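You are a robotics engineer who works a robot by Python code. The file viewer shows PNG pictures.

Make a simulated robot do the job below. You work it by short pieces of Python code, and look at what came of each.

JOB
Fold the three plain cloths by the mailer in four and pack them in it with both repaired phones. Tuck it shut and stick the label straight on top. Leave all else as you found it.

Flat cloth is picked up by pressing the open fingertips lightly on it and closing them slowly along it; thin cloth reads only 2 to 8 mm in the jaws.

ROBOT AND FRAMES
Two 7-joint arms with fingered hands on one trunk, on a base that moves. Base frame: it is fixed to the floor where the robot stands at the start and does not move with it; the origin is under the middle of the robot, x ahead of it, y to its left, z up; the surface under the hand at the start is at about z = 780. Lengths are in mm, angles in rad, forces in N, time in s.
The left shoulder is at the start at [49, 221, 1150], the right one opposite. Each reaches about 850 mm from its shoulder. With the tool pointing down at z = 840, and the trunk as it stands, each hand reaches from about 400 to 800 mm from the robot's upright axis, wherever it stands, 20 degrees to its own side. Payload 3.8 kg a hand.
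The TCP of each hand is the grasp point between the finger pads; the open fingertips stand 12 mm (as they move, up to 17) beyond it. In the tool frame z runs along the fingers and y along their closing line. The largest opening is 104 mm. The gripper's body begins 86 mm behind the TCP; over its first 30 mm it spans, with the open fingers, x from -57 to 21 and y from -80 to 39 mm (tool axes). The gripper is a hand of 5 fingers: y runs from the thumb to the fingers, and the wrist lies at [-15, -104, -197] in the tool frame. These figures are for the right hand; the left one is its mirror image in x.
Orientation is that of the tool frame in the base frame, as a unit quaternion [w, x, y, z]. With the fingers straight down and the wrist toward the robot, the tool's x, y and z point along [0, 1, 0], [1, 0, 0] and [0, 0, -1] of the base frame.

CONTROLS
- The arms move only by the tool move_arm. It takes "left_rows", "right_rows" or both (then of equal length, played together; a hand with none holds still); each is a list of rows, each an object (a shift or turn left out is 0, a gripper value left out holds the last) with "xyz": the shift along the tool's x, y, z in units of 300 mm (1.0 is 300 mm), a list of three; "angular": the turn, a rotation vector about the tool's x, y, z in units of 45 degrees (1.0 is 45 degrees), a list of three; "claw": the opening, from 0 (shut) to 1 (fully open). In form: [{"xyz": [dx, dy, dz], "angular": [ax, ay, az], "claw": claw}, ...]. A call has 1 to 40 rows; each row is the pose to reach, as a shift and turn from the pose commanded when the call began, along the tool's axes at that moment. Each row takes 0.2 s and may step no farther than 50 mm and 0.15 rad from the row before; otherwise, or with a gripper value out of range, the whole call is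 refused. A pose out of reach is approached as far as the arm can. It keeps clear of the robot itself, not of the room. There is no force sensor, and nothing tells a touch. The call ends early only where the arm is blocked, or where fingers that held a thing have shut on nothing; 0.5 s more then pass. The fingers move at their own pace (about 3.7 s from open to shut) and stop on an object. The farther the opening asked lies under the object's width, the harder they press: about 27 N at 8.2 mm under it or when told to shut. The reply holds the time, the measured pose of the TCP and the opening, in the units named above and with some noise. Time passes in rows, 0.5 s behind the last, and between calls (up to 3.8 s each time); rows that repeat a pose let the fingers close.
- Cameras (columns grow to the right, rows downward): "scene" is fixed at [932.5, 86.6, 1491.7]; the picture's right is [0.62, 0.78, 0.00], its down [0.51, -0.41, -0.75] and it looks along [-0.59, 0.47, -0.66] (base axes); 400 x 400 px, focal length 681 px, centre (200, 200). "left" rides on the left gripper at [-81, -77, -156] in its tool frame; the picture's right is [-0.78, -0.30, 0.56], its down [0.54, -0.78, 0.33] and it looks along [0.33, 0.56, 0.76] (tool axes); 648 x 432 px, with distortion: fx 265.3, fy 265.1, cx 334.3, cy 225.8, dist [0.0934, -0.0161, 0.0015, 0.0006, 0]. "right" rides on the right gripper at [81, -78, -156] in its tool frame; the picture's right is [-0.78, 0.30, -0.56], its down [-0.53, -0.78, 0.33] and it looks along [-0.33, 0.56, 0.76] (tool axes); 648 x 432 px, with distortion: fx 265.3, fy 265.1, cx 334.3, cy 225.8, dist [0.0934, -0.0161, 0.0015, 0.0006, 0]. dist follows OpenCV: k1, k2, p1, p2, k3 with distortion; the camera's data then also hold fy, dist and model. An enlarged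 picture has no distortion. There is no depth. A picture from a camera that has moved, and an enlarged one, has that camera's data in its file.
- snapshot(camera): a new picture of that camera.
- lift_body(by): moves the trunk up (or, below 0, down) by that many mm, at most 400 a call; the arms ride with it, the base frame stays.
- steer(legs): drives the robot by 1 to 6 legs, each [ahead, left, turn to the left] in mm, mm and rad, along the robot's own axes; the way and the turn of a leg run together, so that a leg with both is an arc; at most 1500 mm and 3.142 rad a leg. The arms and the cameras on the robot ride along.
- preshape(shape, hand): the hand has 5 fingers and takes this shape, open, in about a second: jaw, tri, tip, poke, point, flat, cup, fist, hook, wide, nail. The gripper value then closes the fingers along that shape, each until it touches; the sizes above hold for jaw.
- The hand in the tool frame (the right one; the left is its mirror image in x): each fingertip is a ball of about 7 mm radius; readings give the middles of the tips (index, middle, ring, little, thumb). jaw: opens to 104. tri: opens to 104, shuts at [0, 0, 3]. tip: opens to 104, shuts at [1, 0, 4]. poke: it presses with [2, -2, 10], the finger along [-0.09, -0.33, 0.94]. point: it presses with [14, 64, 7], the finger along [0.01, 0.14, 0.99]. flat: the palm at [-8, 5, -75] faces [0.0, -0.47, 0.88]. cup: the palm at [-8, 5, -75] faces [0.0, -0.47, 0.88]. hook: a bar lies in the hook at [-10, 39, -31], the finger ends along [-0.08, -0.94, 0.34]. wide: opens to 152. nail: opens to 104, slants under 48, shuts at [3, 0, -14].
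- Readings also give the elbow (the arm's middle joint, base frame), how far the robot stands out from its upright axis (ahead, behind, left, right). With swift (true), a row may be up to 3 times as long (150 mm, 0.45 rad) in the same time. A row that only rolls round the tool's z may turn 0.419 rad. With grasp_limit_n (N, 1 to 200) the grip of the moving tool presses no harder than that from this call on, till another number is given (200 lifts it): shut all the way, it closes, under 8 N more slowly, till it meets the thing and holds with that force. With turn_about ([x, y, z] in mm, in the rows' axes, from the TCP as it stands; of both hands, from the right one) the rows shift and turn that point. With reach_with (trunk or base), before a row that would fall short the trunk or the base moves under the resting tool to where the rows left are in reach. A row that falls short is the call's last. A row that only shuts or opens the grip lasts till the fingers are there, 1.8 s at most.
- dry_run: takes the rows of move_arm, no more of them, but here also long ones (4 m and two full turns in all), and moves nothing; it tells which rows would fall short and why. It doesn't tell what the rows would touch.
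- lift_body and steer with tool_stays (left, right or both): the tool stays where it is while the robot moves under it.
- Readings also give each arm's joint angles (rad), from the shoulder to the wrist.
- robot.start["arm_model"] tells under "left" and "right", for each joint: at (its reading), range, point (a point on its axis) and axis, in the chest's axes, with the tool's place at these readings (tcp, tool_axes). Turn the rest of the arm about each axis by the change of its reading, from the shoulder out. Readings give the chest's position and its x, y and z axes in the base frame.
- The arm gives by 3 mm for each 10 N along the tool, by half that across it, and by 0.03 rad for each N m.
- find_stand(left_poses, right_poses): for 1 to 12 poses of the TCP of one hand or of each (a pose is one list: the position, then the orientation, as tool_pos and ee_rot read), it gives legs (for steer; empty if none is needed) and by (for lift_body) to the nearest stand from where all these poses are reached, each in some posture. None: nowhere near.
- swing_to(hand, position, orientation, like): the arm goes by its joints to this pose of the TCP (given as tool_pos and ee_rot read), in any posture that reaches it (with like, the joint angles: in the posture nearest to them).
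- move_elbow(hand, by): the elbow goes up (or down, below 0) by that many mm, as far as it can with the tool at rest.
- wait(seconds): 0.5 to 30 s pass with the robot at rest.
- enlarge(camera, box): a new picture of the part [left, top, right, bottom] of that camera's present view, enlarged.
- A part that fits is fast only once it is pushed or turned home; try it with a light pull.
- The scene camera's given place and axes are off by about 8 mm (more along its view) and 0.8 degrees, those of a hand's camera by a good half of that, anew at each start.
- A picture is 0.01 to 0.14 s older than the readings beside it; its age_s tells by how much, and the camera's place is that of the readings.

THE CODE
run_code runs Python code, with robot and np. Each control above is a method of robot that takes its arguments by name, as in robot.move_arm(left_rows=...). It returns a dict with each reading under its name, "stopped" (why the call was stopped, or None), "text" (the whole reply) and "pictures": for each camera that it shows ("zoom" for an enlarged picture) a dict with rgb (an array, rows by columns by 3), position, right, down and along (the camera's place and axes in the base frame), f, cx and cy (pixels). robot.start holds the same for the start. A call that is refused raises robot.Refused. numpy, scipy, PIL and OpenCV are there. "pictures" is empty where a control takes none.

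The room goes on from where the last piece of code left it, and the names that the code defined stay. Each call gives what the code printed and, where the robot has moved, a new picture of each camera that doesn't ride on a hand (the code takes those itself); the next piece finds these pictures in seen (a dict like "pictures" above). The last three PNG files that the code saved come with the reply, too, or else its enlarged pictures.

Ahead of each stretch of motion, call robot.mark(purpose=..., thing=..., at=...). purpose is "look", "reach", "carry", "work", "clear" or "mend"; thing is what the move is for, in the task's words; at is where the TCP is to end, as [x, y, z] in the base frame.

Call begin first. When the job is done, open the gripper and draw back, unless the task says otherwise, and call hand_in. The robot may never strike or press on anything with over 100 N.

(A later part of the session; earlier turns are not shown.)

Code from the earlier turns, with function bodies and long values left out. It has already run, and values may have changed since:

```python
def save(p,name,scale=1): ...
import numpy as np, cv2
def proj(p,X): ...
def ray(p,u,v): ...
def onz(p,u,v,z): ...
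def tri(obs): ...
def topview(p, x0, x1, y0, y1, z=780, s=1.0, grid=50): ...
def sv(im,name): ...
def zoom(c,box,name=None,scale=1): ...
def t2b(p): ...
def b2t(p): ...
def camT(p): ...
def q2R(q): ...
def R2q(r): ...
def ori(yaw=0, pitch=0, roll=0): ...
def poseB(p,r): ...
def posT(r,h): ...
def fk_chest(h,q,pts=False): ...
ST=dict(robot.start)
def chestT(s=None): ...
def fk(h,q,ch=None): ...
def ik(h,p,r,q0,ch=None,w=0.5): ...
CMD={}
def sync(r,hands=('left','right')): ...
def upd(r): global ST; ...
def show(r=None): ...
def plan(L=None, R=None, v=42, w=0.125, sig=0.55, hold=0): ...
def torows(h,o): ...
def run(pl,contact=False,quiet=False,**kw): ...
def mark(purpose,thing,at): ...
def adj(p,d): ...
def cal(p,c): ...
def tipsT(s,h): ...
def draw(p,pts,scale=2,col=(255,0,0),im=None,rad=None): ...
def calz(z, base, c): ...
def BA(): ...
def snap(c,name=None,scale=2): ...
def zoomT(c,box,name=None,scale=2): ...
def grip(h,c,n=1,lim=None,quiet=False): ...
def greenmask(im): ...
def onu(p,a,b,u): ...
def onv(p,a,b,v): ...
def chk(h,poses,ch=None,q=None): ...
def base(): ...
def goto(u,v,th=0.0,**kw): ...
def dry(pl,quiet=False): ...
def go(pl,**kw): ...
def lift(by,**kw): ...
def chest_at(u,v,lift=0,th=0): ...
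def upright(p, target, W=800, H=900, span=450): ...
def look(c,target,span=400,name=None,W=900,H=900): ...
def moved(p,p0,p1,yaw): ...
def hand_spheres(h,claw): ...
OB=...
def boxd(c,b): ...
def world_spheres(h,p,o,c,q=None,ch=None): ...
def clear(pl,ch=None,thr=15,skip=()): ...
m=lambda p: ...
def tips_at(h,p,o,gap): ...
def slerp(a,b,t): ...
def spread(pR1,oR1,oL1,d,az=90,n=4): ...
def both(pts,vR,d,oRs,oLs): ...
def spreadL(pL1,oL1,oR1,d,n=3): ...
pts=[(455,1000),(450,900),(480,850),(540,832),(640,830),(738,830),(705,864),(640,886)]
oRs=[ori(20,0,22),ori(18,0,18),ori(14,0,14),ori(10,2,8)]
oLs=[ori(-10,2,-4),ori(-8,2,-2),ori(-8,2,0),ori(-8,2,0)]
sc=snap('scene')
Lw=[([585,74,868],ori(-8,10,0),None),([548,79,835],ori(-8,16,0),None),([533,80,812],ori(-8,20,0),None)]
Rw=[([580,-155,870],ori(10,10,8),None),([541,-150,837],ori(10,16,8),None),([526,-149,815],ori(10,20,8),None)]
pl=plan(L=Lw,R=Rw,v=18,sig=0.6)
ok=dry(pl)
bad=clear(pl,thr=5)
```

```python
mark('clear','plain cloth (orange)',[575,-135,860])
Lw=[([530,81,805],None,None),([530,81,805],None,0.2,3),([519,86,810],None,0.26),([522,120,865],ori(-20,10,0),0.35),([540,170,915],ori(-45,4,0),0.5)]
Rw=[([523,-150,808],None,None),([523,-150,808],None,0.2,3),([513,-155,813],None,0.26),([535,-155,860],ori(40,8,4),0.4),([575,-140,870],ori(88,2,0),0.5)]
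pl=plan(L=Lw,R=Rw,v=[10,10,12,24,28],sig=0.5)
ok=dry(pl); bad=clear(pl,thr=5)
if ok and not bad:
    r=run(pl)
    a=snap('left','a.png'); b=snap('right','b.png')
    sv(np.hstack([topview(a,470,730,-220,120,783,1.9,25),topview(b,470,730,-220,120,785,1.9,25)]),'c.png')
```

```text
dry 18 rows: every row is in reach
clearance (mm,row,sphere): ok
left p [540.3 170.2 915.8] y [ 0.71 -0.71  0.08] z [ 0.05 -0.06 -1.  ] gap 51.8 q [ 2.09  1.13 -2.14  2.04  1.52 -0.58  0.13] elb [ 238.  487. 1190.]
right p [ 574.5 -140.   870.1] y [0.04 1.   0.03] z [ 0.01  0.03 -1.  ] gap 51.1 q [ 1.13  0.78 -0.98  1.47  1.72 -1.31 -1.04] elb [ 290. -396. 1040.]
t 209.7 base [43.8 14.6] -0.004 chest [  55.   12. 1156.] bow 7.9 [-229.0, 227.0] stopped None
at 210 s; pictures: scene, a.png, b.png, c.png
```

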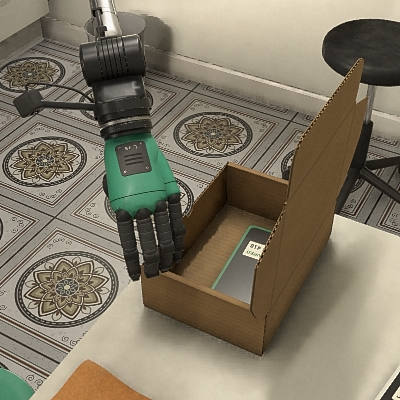

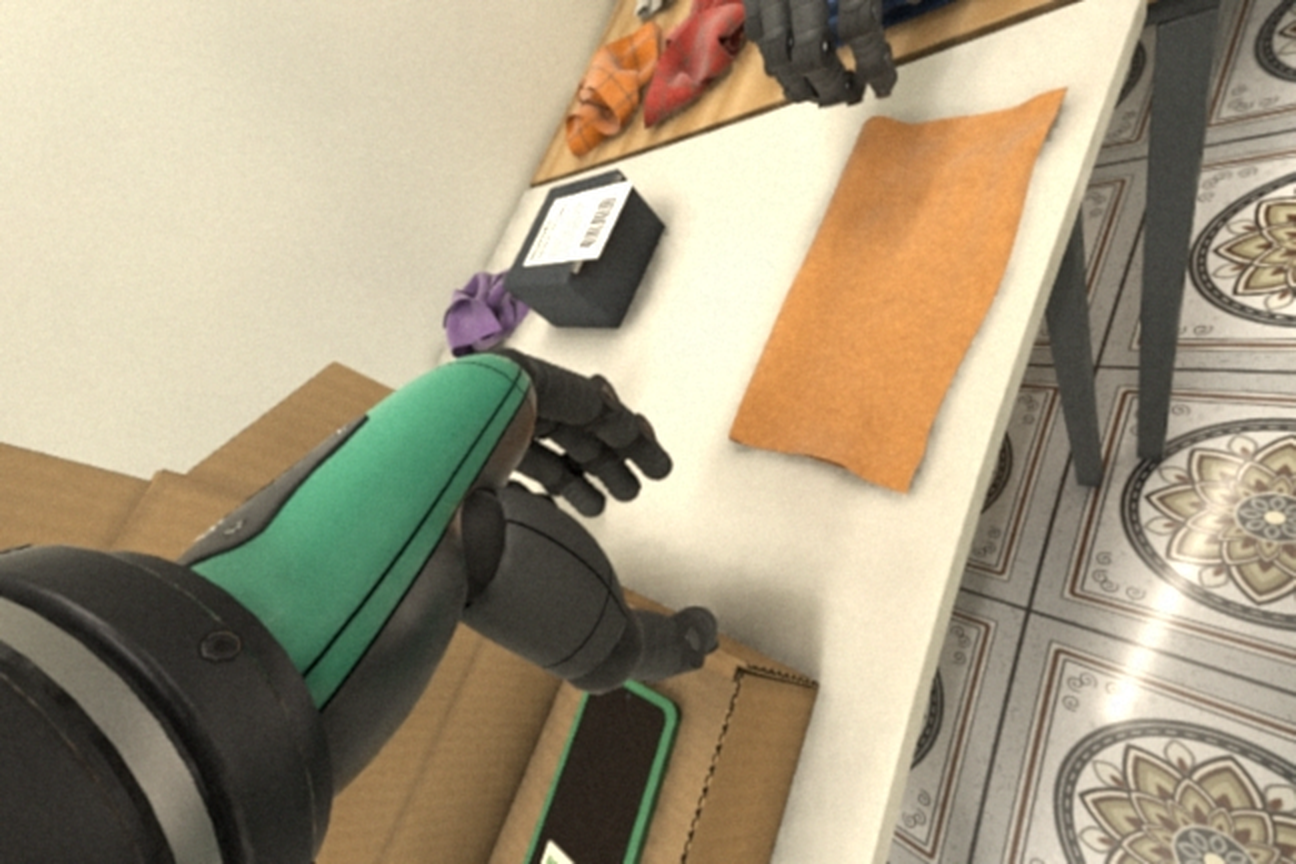

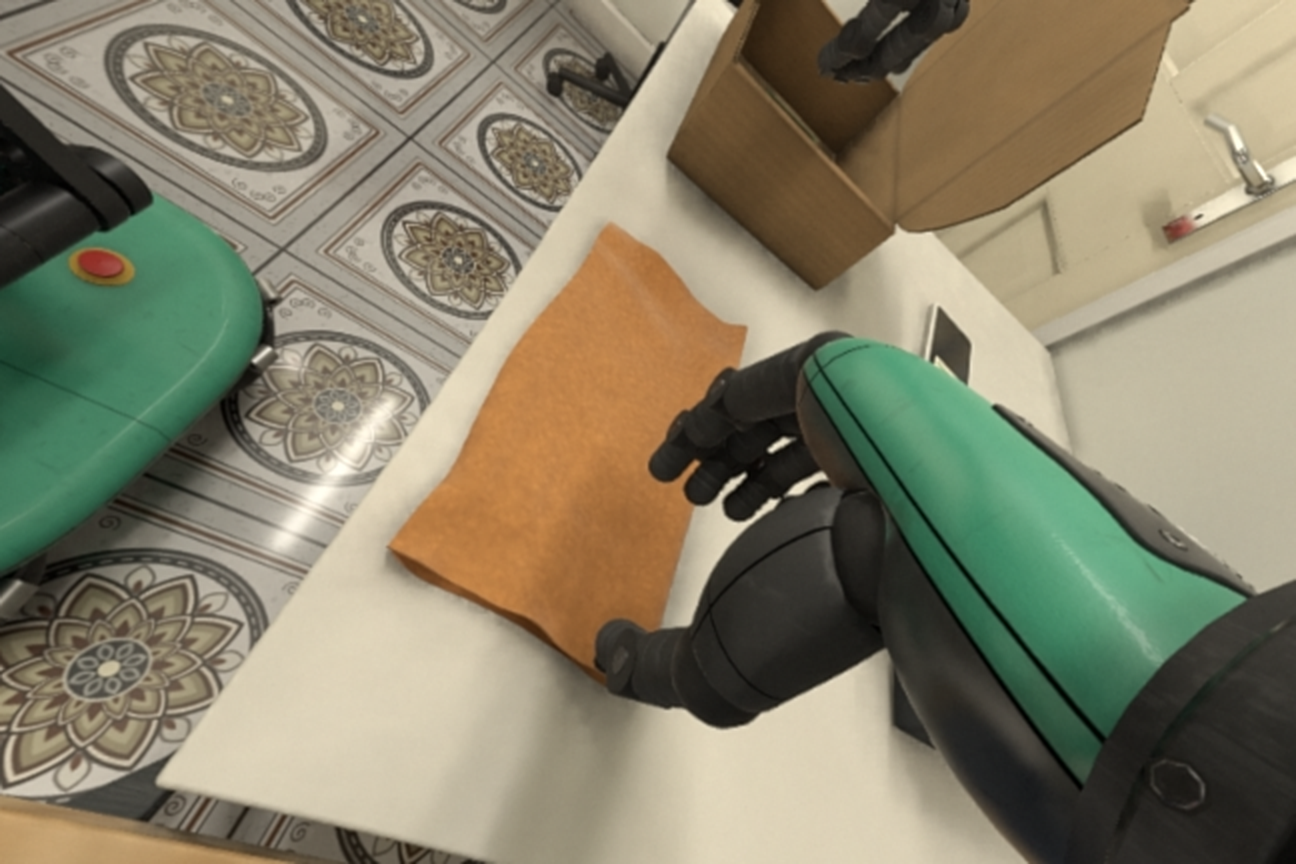

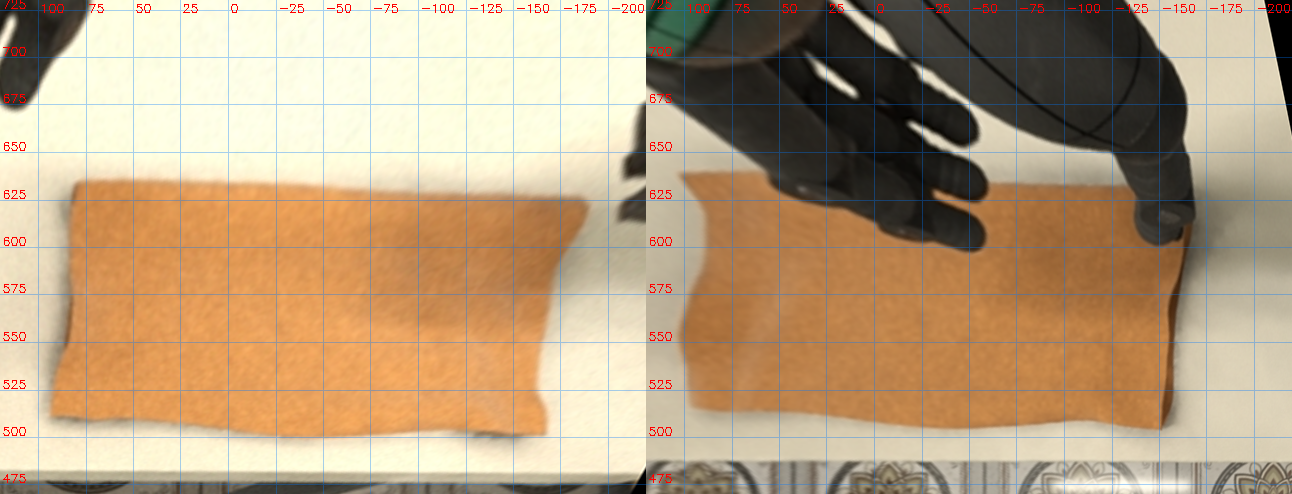

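```python
oL=ori(-90,1,0)
pl=plan(L=[([560,40,870],ori(-78,2,0),None),([566,-38,832],oL,0.55)],R=[([590,-230,900],ori(70,4,0),None),([600,-280,915],ori(62,6,0),None)],v=30,sig=0.7)
ok=dry(pl); bad=clear(pl,thr=8)
if ok and not bad:
    mark('reach','plain cloth (orange): middle of the strip',[566,-38,832])
    r=run(pl)
    a=snap('left','a.png'); b=snap('right','b.png')
    sv(np.hstack([topview(a,470,730,-220,120,783,1.9,25),topview(b,470,730,-220,120,785,1.9,25)]),'c.png')
```

```text
dry 10 rows: every row is in reach
clearance (mm,row,sphere): ok
left p [565.4 -38.  831.2] y [ 0.   -1.    0.02] z [-0.01 -0.02 -1.  ] gap 56.2 q [ 1.63  0.37 -1.83  1.31  2.1  -0.78 -0.89] elb [ 377.  310. 1122.]
right p [ 600.8 -280.3  915. ] y [0.47 0.88 0.1 ] z [ 0.05  0.09 -0.99] gap 51.1 q [ 1.04  1.06 -0.8   1.47  1.81 -1.19 -0.9 ] elb [ 232. -454. 1068.]
t 212.3 base [43.8 14.6] -0.004 chest [  55.   12. 1157.] bow 7.8 [-229.0, 227.0] stopped None
at 212 s; pictures: scene, a.png, b.png, c.png
```

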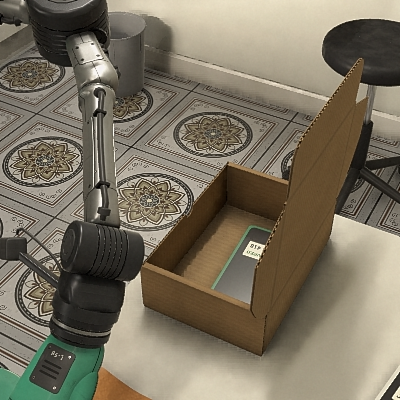

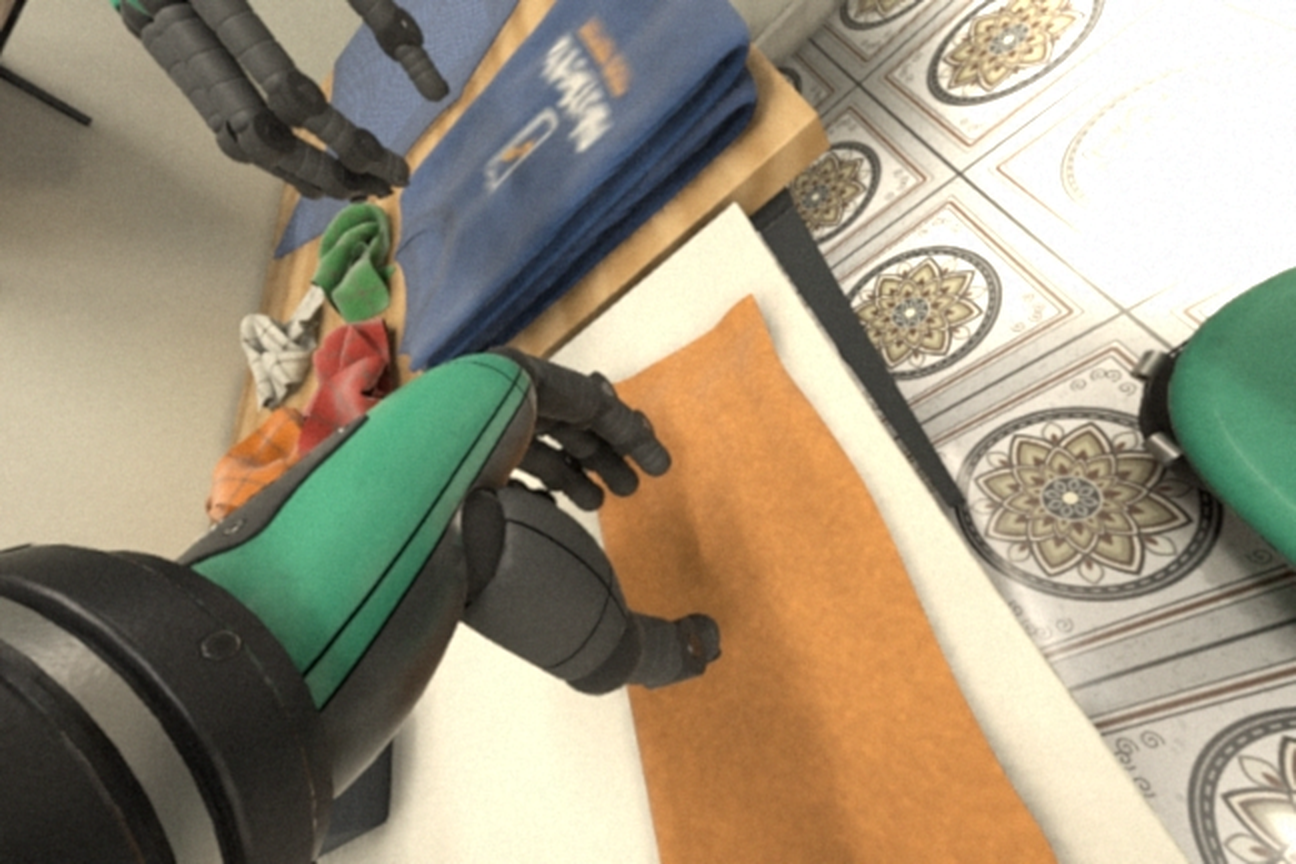

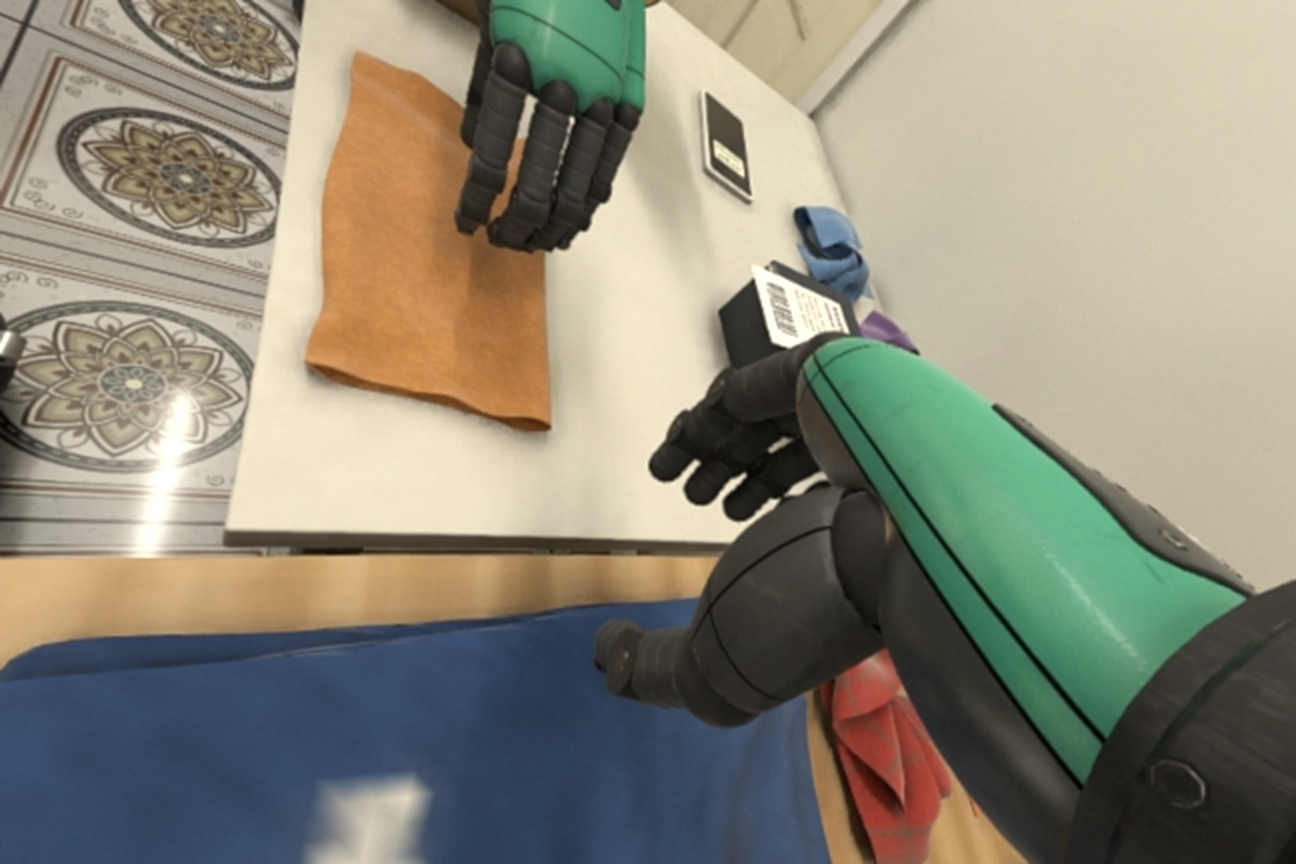

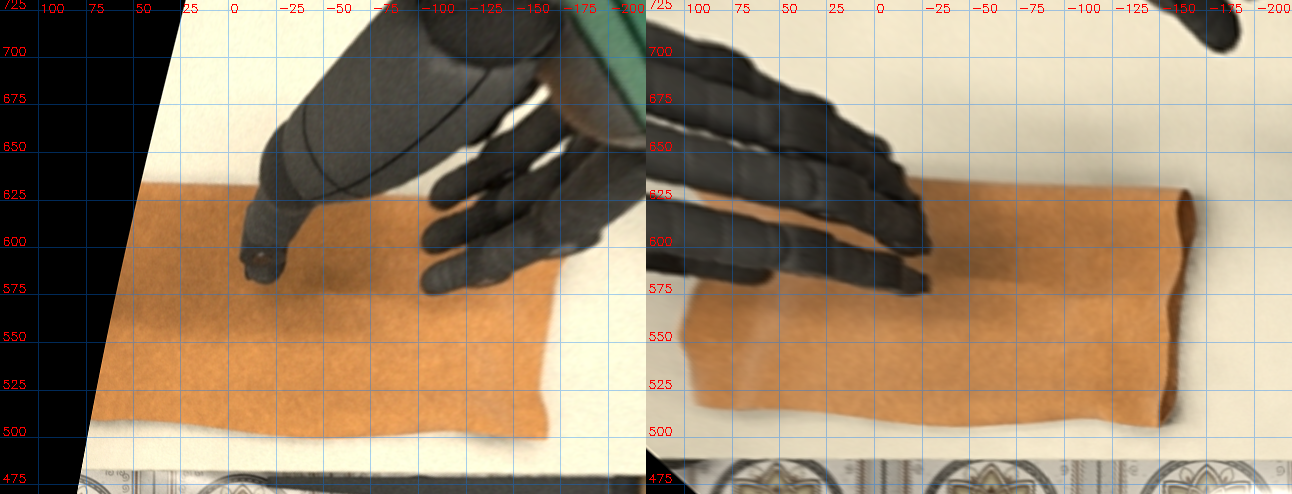

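```python
import inspect
print(OB)
show()
```

```text
{'lid': ([700, 215, 860], [722, 450, 1100]), 'flapR': ([698, 146, 865], [718, 215, 1000]), 'flapL': ([700, 450, 865], [722, 520, 1000]), 'wallR': ([527, 207, 780], [702, 217, 860]), 'wallL': ([530, 440, 780], [705, 451, 860]), 'wallF': ([526, 207, 780], [535, 451, 860]), 'wallB': ([698, 207, 780], [706, 451, 860]), 'printer': ([808, -128, 780], [917, -5, 857]), 'label': ([777, -106, 852], [810, -27, 858]), 'wall': ([1168, -900, 0], [1300, 900, 2000]), 'shirts': ([490, -650, 700], [850, -255, 810])}
left p [565.4 -38.  831.2] y [ 0.   -1.    0.02] z [-0.01 -0.02 -1.  ] gap 56.2 q [ 1.63  0.37 -1.83  1.31  2.1  -0.78 -0.89] elb [ 377.  310. 1122.]
right p [ 600.8 -280.3  915. ] y [0.47 0.88 0.1 ] z [ 0.05  0.09 -0.99] gap 51.1 q [ 1.04  1.06 -0.8   1.47  1.81 -1.19 -0.9 ] elb [ 232. -454. 1068.]
t 212.3 base [43.8 14.6] -0.004 chest [  55.   12. 1157.] bow 7.8 [-229.0, 227.0] stopped None
at 212 s; pictures: none, as the robot has not moved
```

```python
S=snap('scene','a.png'); Lc=snap('left','b.png'); Rc=snap('right','c.png')
```

```text
at 212 s; pictures: a.png, b.png, c.png
```

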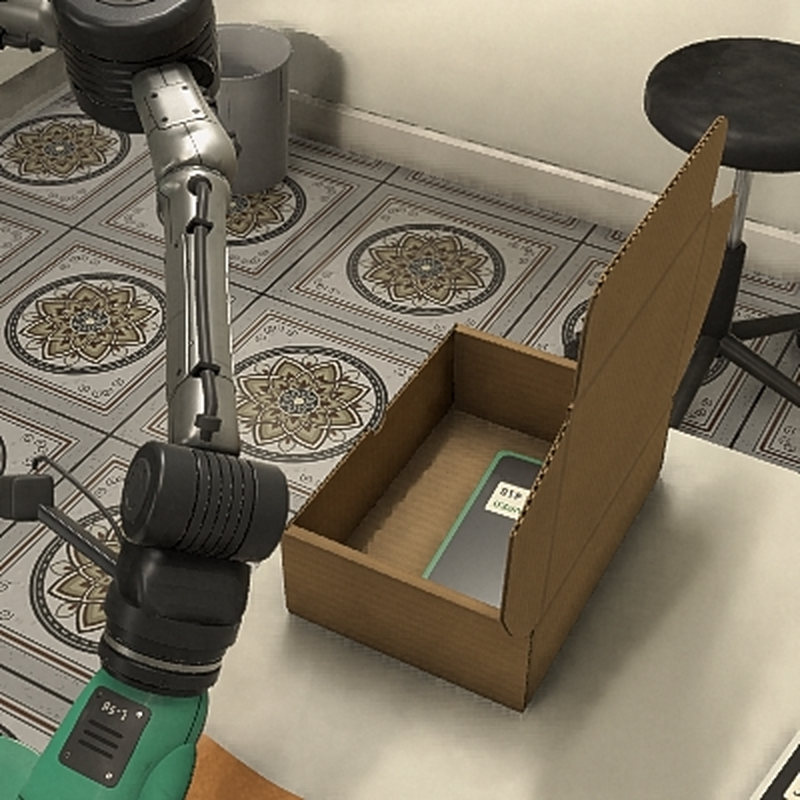

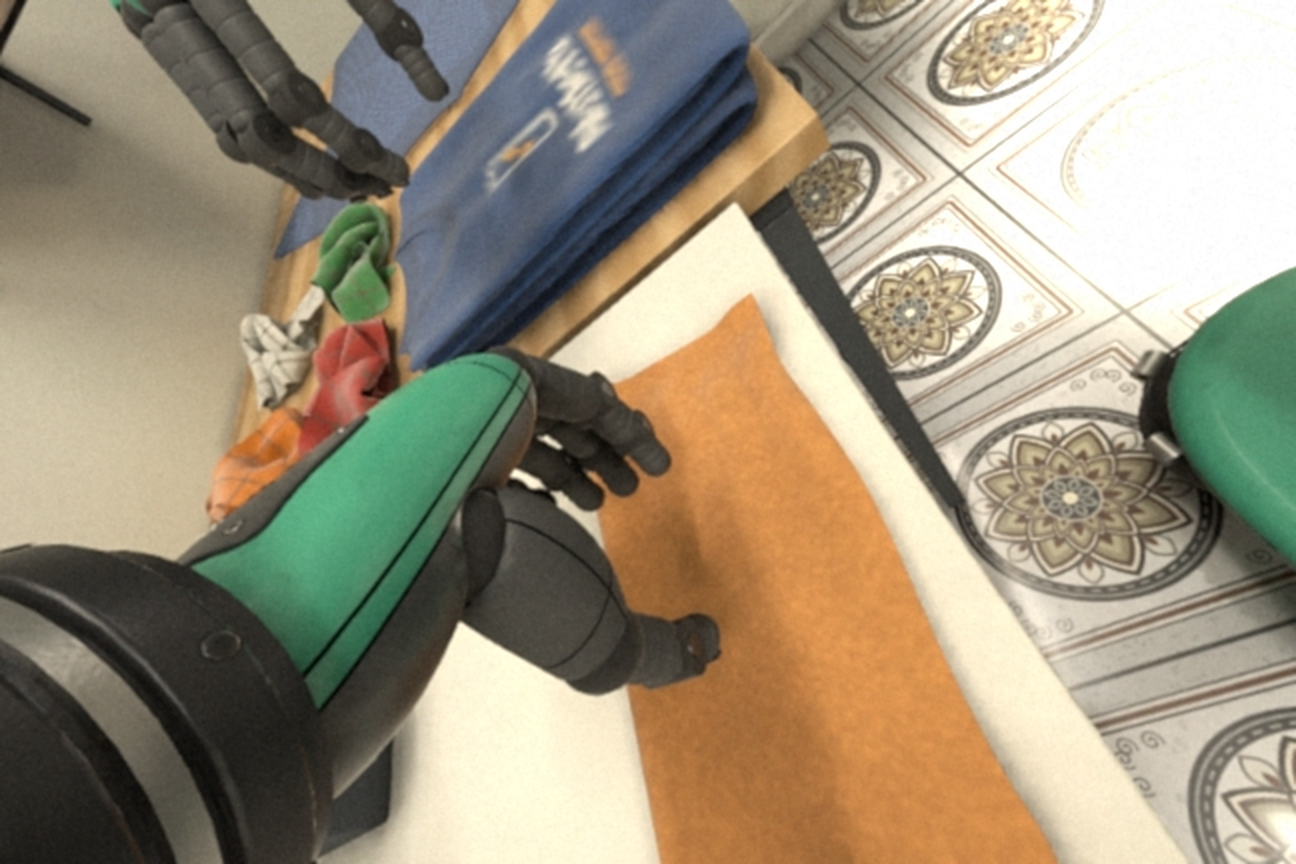

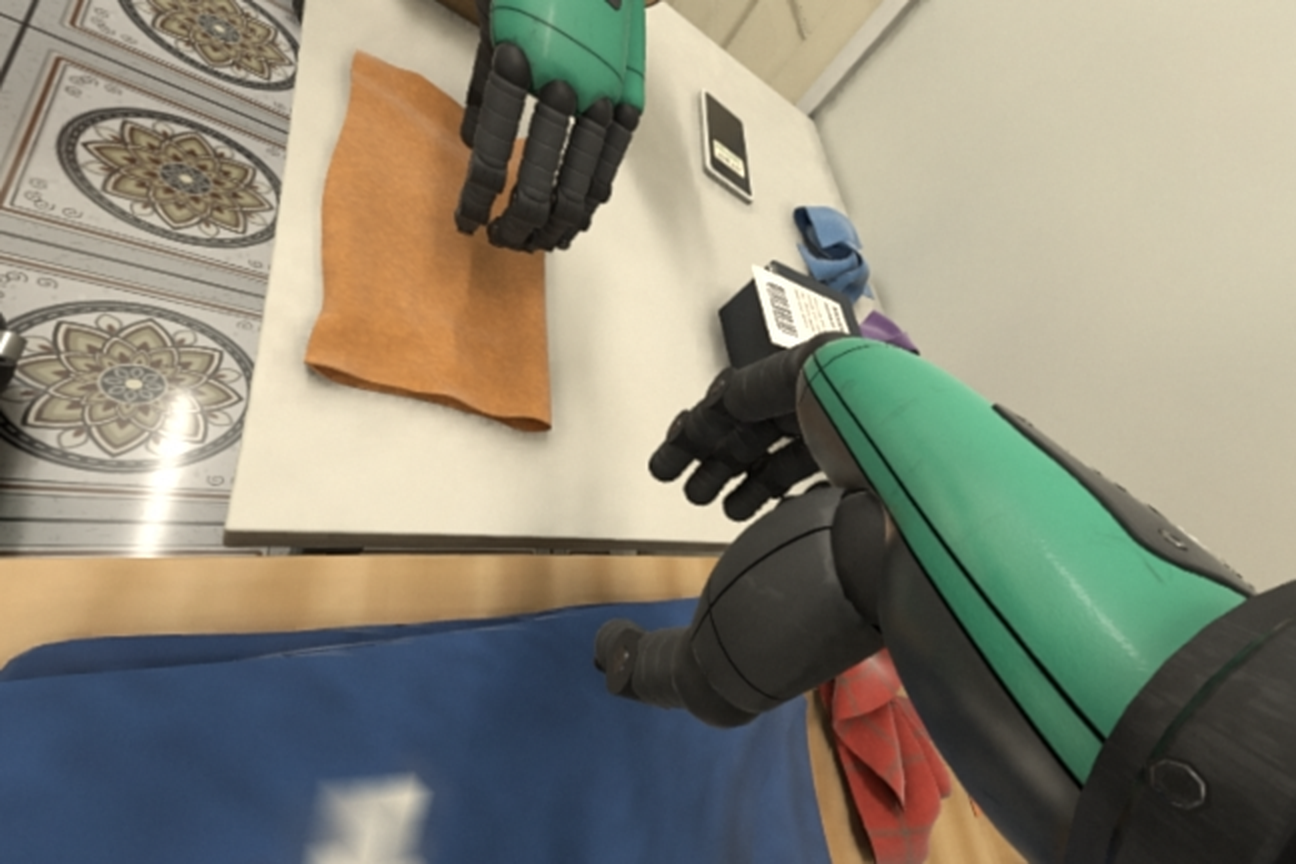

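```python
mark('reach','orange cloth',[565,-41,787.5])
pl=plan(L=[([565,-41,797],ori(-90,1,0),0.55),([565,-41,787.5],None,None,2)],v=[25,8])
dry(pl); r=run(pl,contact=True)
print(tipsT(ST,'left').round(1))
R1=look('right',[565,-41,790],260,'a.png')
```

```text
dry 6 rows: every row is in reach
left p [565.5 -41.1 789.8] y [ 0.   -1.    0.01] z [ 0.   -0.01 -1.  ] gap 56.6 q [ 1.54  0.33 -1.82  1.24  2.06 -0.75 -0.94] elb [ 376.  298. 1097.]
right p [ 600.6 -280.1  915. ] y [0.47 0.88 0.1 ] z [ 0.05  0.09 -0.99] gap 51.1 q [ 1.04  1.06 -0.8   1.47  1.81 -1.19 -0.9 ] elb [ 232. -454. 1068.]
t 213.9 base [43.8 14.6] -0.004 chest [  54.   12. 1157.] bow 7.8 [-229.0, 227.0] stopped None
[[559.9 -75.1 786. ]
 [576.7 -76.4 785.5]
 [593.3 -76.4 789.6]
 [607.6 -79.  802.4]
 [565.3  -3.9 785.7]]
at 214 s; pictures: scene, a.png
```

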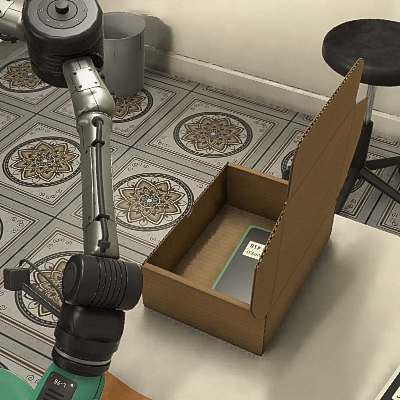

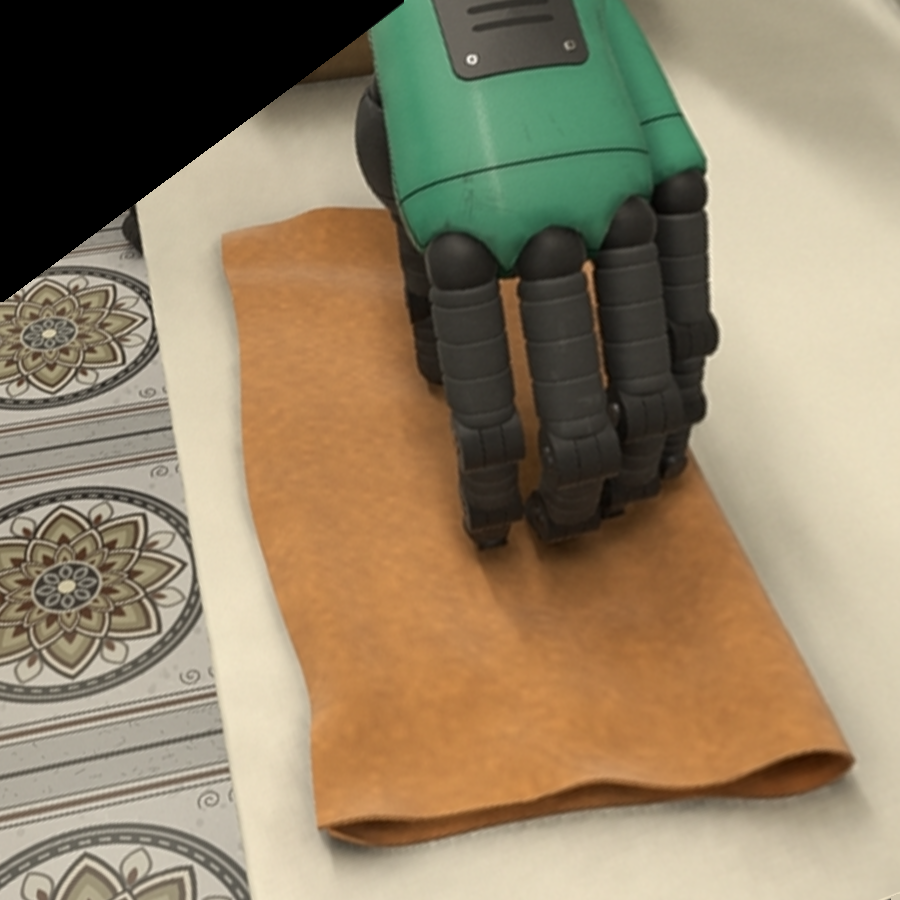

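```python
mark('work','fold orange cloth a second time',[565,-41,788])
p,o=CMD['left']
pl={'left':[(p,o,max(0,0.55-0.055*(i+1))) for i in range(10)]+[(p,o,0.0)]*3}
r=run(pl,contact=True,grasp_limit_n=16)
print(tipsT(ST,'left').round(1))
R2=look('right',[565,-41,790],260,'a.png'); L2=look('left',[565,-41,790],260,'b.png')
```

```text
left p [566.  -40.5 789.3] y [ 0.   -1.    0.01] z [ 0.   -0.01 -1.  ] gap 11.1 q [ 1.54  0.33 -1.82  1.24  2.06 -0.75 -0.94] elb [ 376.  300. 1096.]
right p [ 600.6 -280.   915.1] y [0.47 0.88 0.1 ] z [ 0.05  0.09 -0.99] gap 51.1 q [ 1.04  1.06 -0.8   1.47  1.81 -1.19 -0.9 ] elb [ 232. -454. 1068.]
t 217.8 base [43.8 14.6] -0.004 chest [  54.   12. 1157.] bow 7.8 [-229.0, 227.0] stopped None
[[560.  -53.8 787. ]
 [577.8 -52.6 786.2]
 [594.3 -49.3 789.3]
 [609.9 -50.8 801.4]
 [563.8 -37.8 790.5]]
at 218 s; pictures: scene, a.png, b.png
```

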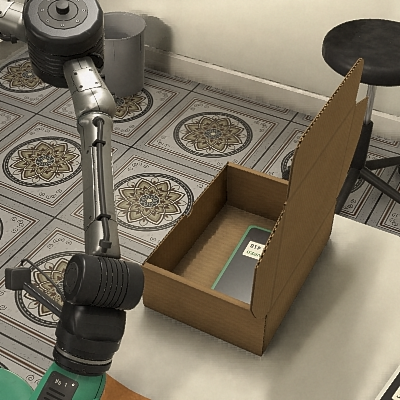

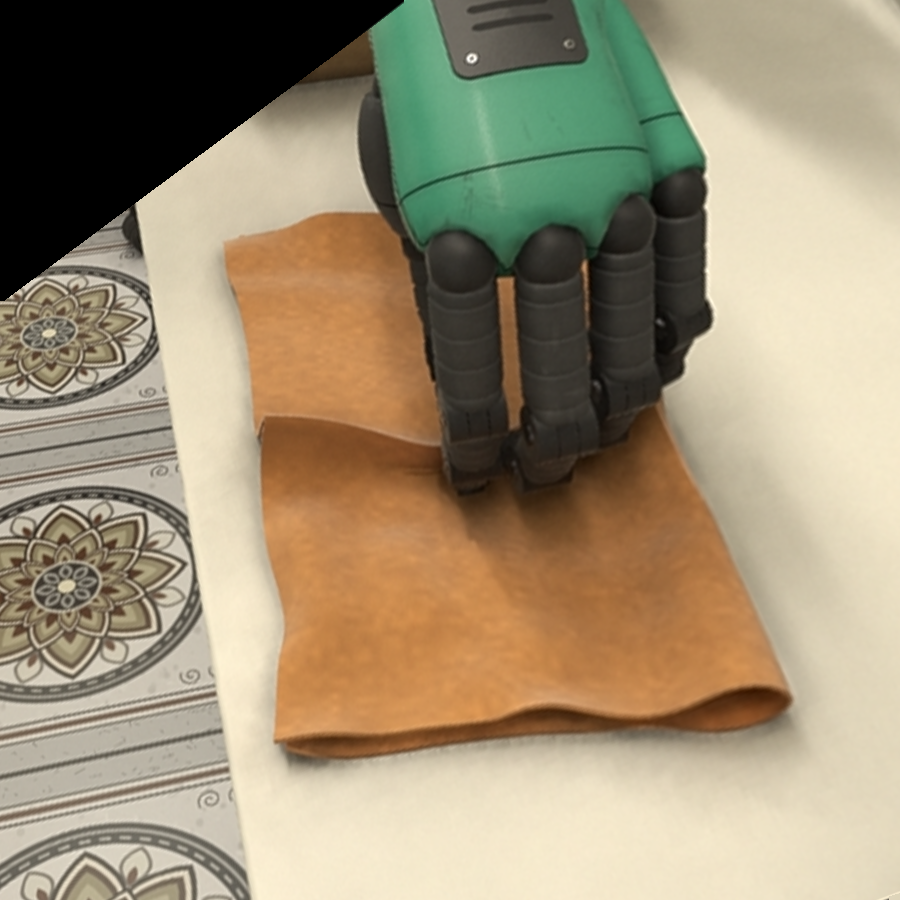

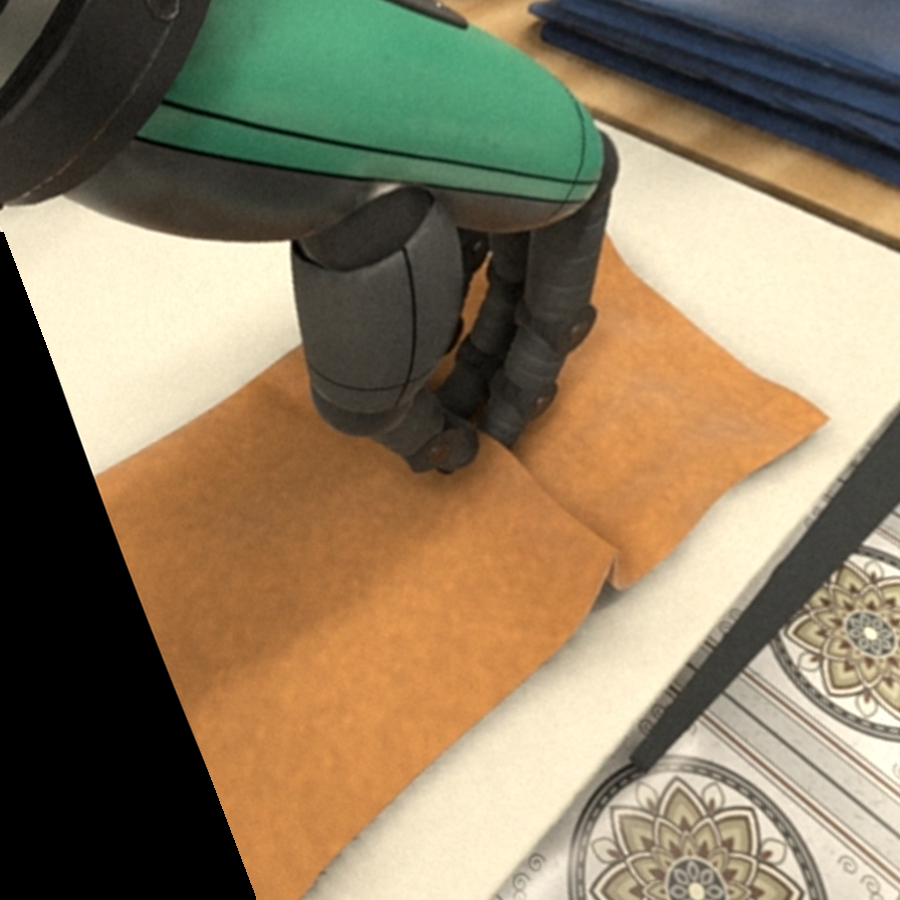

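```python
mark('work','fold orange cloth a second time',[580,-20,935])
pl=plan(L=[([565,-41,805],ori(-90,1,0),0),([568,-41,880],ori(-90,0,0),0),([580,-25,935],ori(-90,0,0),0)],v=[10,25,30])
dry(pl); r=run(pl)
R3=look('right',[580,-25,865],300,'a.png'); L3=look('left',[580,-25,865],300,'b.png')
```

```text
dry 9 rows: every row is in reach
left p [580.2 -25.  934.3] y [ 0. -1.  0.] z [-0. -0. -1.] gap 9.6 q [ 1.79  0.41 -1.76  1.34  2.14 -0.95 -0.82] elb [ 374.  322. 1170.]
right p [ 601.1 -280.1  914.7] y [0.47 0.88 0.1 ] z [ 0.05  0.09 -0.99] gap 51.1 q [ 1.04  1.06 -0.8   1.47  1.81 -1.19 -0.9 ] elb [ 232. -454. 1068.]
t 220.3 base [43.8 14.6] -0.004 chest [  55.   12. 1156.] bow 7.9 [-229.0, 227.0] stopped None
at 222 s; pictures: scene, a.png, b.png
```

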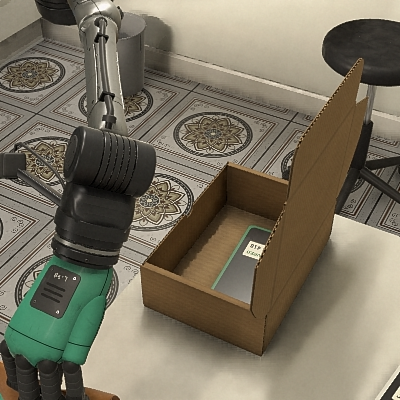

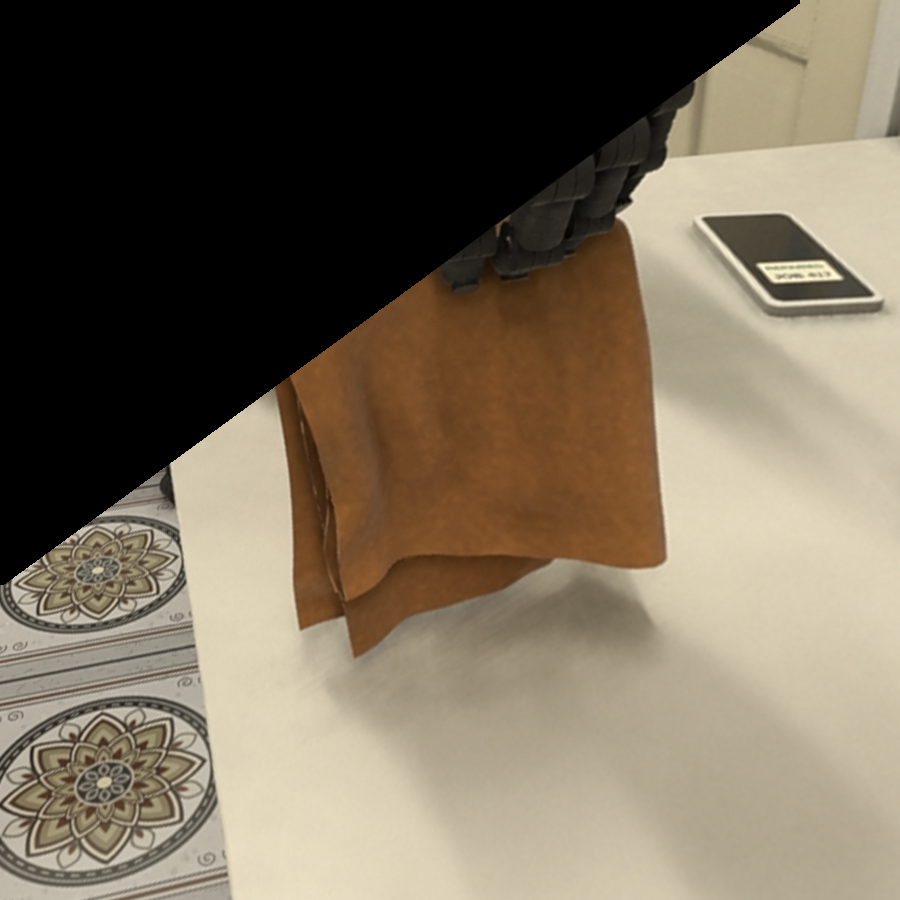

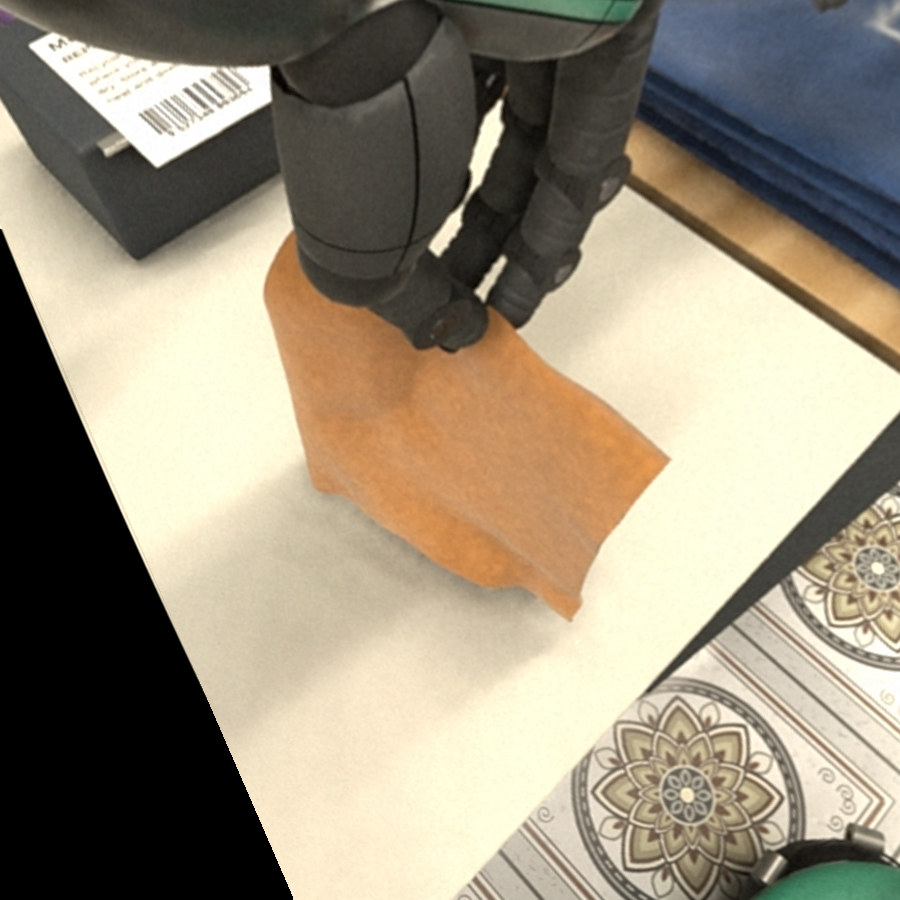

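```python
print('near top',onv(L3,669,460,-29).round(),'far top',onv(R3,625,222,-29).round())
print('near bottom thumb side',tri([(L3,572,621),(R3,300,630)]))
print('far bottom',onv(R3,665,562,-45).round(),onv(L3,314,488,-15).round())
for (x,y) in[(343,600),(355,657)]: print([onu(R3,x,y,u).round() for u in (515,525,535)])
wp=[([603,70,945],ori(-90,0,0),0),([613,190,925],ori(-90,5,0),0),([613,255,895],ori(-90,15,0),0),([613,305,855],ori(-90,20,0),0),([613,335,832],ori(-90,20,0),0),([613,358,824],ori(-90,18,0),0)]
pl=plan(L=wp,v=[42,38,28,24,18,14])
dry(pl); clear(pl,thr=25); q=chk('left',[w[:2] for w in wp])
```

```text
near top [516. -29. 945.] far top [635. -29. 940.]
near bottom thumb side (array([521.11, -29.6 , 803.97]), array([3.2, 3.2]))
far bottom [654. -45. 816.] [684. -15. 684.]
[array([ 515., -180.,  939.]), array([ 525., -120.,  889.]), array([535., -60., 839.])]
[array([ 515., -188.,  934.]), array([ 525., -131.,  881.]), array([535., -75., 829.])]
dry 17 rows: left hand would fall short: row 16, 17 (row 16: the arm is stretched; short by 9.0 mm and 0.017 rad; the last pose is in reach with the trunk moved by -100.0 mm; with reach_with the robot looks for a place from which the rows are in reach)
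clearance (mm,row,sphere): {('left', 'lid'): (16, 6, 25), ('left', 'flapL'): (16, 12, 25), ('left', 'wallL'): (21, 16, 19)}
left [603  70 945] err 0.0 0.0 q [ 1.79  0.59 -1.72  1.32  2.2  -1.08 -1.  ] elb [ 354.  370. 1168.] wr [ 618.  174. 1142.]
left [613 190 925] err 0.0 0.0 q [ 1.7   0.8  -1.67  1.24  2.3  -1.21 -1.31] elb [ 320.  422. 1145.] wr [ 628.  311. 1112.]
left [613 255 895] err 0.0 0.0 q [ 1.54  0.87 -1.58  1.04  2.48 -1.32 -1.6 ] elb [ 305.  435. 1116.] wr [ 628.  407. 1059.]
left [613 305 855] err 0.0 0.0 q [ 1.43  0.79 -1.54  0.71  2.57 -1.49 -1.83] elb [ 314.  418. 1089.] wr [ 628.  471. 1005.]
left [613 335 832] err 0.0 0.0 q [ 1.39  0.65 -1.54  0.38  2.57 -1.64 -1.97] elb [ 334.  385. 1074.] wr [628. 501. 982.]
left [613 358 824] err 2.6 0.014 q [ 1.39  0.58 -1.53  0.19  2.52 -1.7  -2.04] elb [ 344.  366. 1071.] wr [623. 516. 981.]
at 222 s; pictures: scene
```

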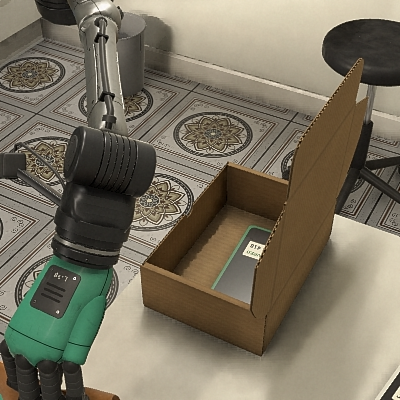

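```python
print([ (j['range']) for j in robot.start['arm_model']['left']['joints']] if 'joints' in robot.start['arm_model']['left'] else robot.start['arm_model']['left'].keys())
print({k:v for k,v in ST.items() if 'stand' in k or 'out' in k})
wp=[([580,-25,935],ori(-90,0,0),0),([605,70,945],ori(-90,0,0),0),([618,190,925],ori(-90,5,0),0),([618,255,895],ori(-90,15,0),0),([618,305,855],ori(-90,20,0),0),([618,335,832],ori(-90,20,0),0),([618,358,824],ori(-90,18,0),0)]
for b in [(200,110),(150,110),(120,110)]:
    print(b); q=chk('left',[w[:2] for w in wp],chest_at(*b))
print('right drag')
q=chk('right',[([760,-150,915],ori(55,10,0)),([850,130,860],ori(50,25,0)),([885,215,800],ori(50,30,0)),([790,60,800],ori(50,25,0)),([680,20,800],ori(50,20,0))],chest_at(200,110))
```

```text
dict_keys(['at', 'range', 'point', 'axis', 'slides', 'tcp', 'tool_axes'])
{"left joints allow a turn about the tool's z of": [1.047, -3.316], 'stands out': [620.0, 370.0, 380.0, 540.0]}
(200, 110)
left [580 -25 935] err 0.0 0.0 q [ 1.91  0.32 -1.82  1.82  1.82 -0.7  -0.16] elb [ 532.  395. 1202.] wr [ 595.   79. 1132.]
left [605  70 945] err 0.0 0.0 q [ 1.9   0.62 -1.8   1.93  1.91 -0.8  -0.4 ] elb [ 501.  477. 1192.] wr [ 620.  174. 1142.]
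left [618 190 925] err 0.0 0.0 q [ 1.78  1.02 -1.77  2.    2.06 -0.86 -0.82] elb [ 428.  565. 1158.] wr [ 633.  311. 1112.]
left [618 255 895] err 0.0 0.0 q [ 1.61  1.23 -1.73  1.94  2.33 -0.87 -1.27] elb [ 374.  596. 1134.] wr [ 633.  407. 1059.]
left [618 305 855] err 0.0 0.0 q [ 1.47  1.29 -1.72  1.8   2.52 -0.94 -1.6 ] elb [ 355.  603. 1121.] wr [ 633.  471. 1005.]
left [618 335 832] err 0.0 0.0 q [ 1.43  1.3  -1.73  1.71  2.56 -0.99 -1.71] elb [ 351.  604. 1117.] wr [633. 501. 982.]
left [618 358 824] err 0.0 0.0 q [ 1.43  1.31 -1.74  1.68  2.54 -1.02 -1.73] elb [ 347.  606. 1118.] wr [633. 518. 979.]
(150, 110)
left [580 -25 935] err 0.0 0.0 q [ 1.9   0.27 -1.84  1.63  1.98 -0.73 -0.38] elb [ 485.  383. 1199.] wr [ 595.   79. 1132.]
left [605  70 945] err 0.0 0.0 q [ 1.9   0.55 -1.81  1.73  2.05 -0.83 -0.58] elb [ 461.  458. 1193.] wr [ 620.  174. 1142.]
left [618 190 925] err 0.0 0.0 q [ 1.79  0.9  -1.77  1.79  2.16 -0.9  -0.93] elb [ 404.  542. 1161.] wr [ 633.  311. 1112.]
left [618 255 895] err 0.0 0.0 q [ 1.61  1.09 -1.7   1.73  2.39 -0.93 -1.32] elb [ 360.  576. 1130.] wr [ 633.  407. 1059.]
left [618 305 855] err 0.0 0.0 q [ 1.46  1.14 -1.67  1.59  2.54 -1.01 -1.61] elb [ 343.  584. 1112.] wr [ 633.  471. 1005.]
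left [618 335 832] err 0.0 0.0 q [ 1.41  1.15 -1.67  1.5   2.58 -1.06 -1.71] elb [ 340.  585. 1105.] wr [633. 501. 982.]
left [618 358 824] err 0.0 0.0 q [ 1.42  1.16 -1.68  1.46  2.55 -1.09 -1.73] elb [ 337.  587. 1106.] wr [633. 518. 979.]
(120, 110)
left [580 -25 935] err 0.0 0.0 q [ 1.87  0.24 -1.82  1.5   2.04 -0.78 -0.49] elb [ 458.  373. 1191.] wr [ 595.   79. 1132.]
left [605  70 945] err 0.0 0.0 q [ 1.87  0.5  -1.8   1.59  2.1  -0.87 -0.67] elb [ 438.  445. 1187.] wr [ 620.  174. 1142.]
left [618 190 925] err 0.0 0.0 q [ 1.76  0.83 -1.75  1.65  2.2  -0.94 -1.  ] elb [ 389.  527. 1158.] wr [ 633.  311. 1112.]
left [618 255 895] err 0.0 0.0 q [ 1.59  1.   -1.67  1.59  2.4  -0.98 -1.35] elb [ 350.  562. 1126.] wr [ 633.  407. 1059.]
left [618 305 855] err 0.0 0.0 q [ 1.44  1.05 -1.63  1.44  2.54 -1.07 -1.62] elb [ 335.  569. 1105.] wr [ 633.  471. 1005.]
left [618 335 832] err 0.0 0.0 q [ 1.4   1.05 -1.63  1.35  2.57 -1.12 -1.71] elb [ 332.  570. 1097.] wr [633. 501. 982.]
left [618 358 824] err 0.0 0.0 q [ 1.4   1.06 -1.64  1.31  2.55 -1.15 -1.73] elb [ 330.  571. 1098.] wr [633. 518. 979.]
right drag
right [ 760 -150  915] err 0.0 0.0 q [ 0.98  1.1  -0.8   1.6   1.77 -1.01 -0.72] elb [ 378. -361. 1065.] wr [ 694. -271. 1091.]
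right [850 130 860] err 0.0 0.0 q [ 1.06  0.43 -1.03  1.3   1.24 -0.56 -0.33] elb [ 480. -209.  997.] wr [747. -16. 995.]
right [885 215 800] err 0.0 0.0 q [ 1.05  0.03 -0.94  0.75  1.52 -0.4  -0.89] elb [493. -95. 986.] wr [775.  61. 919.]
right [790  60 800] err 0.0 0.0 q [ 0.71  0.59 -0.8   1.53  1.24 -0.57 -0.5 ] elb [ 406. -257.  949.] wr [687. -86. 935.]
right [680  20 800] err 0.0 0.0 q [ 0.43  0.88 -0.69  1.98  1.03 -0.6  -0.22] elb [ 330. -324.  965.] wr [ 585. -116.  950.]
at 222 s; pictures: none, as the robot has not moved
```

```python
mark('carry','orange cloth',[618,358,824])
goto(200,110,0,tool_stays='left')
wp=[([605,70,945],ori(-90,0,0),0),([618,190,925],ori(-90,5,0),0),([618,255,895],ori(-90,15,0),0)]
pl=plan(L=wp,v=[42,38,26]); print(dry(pl)); clear(pl,thr=25)
R4=look('right',[580,-25,865],330,'a.png'); L4=look('left',[580,-25,865],300,'b.png'); snap('right','c.png');
```

```text
left p [572.7 -26.3 934.9] y [-0.01 -1.   -0.  ] z [ 0.  0. -1.] gap 9.2 q [ 2.    0.31 -1.9   1.84  1.9  -0.64 -0.19] elb [ 523.  387. 1224.]
right p [ 749.6 -186.8  915.1] y [0.47 0.88 0.1 ] z [ 0.05  0.09 -0.99] gap 51.1 q [ 1.06  1.07 -0.83  1.47  1.82 -1.18 -0.9 ] elb [ 381. -361. 1071.]
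t 226.7 base [194.  107.5] -0.005 chest [ 204.  106. 1156.] bow 7.8 [-229.0, 227.0] stopped None
dry 11 rows: every row is in reach
True
clearance (mm,row,sphere): {('left', 'lid'): (11, 7, 25), ('left', 'flapR'): (21, 8, 15)}
at 228 s; pictures: scene, a.png, b.png, c.png
```

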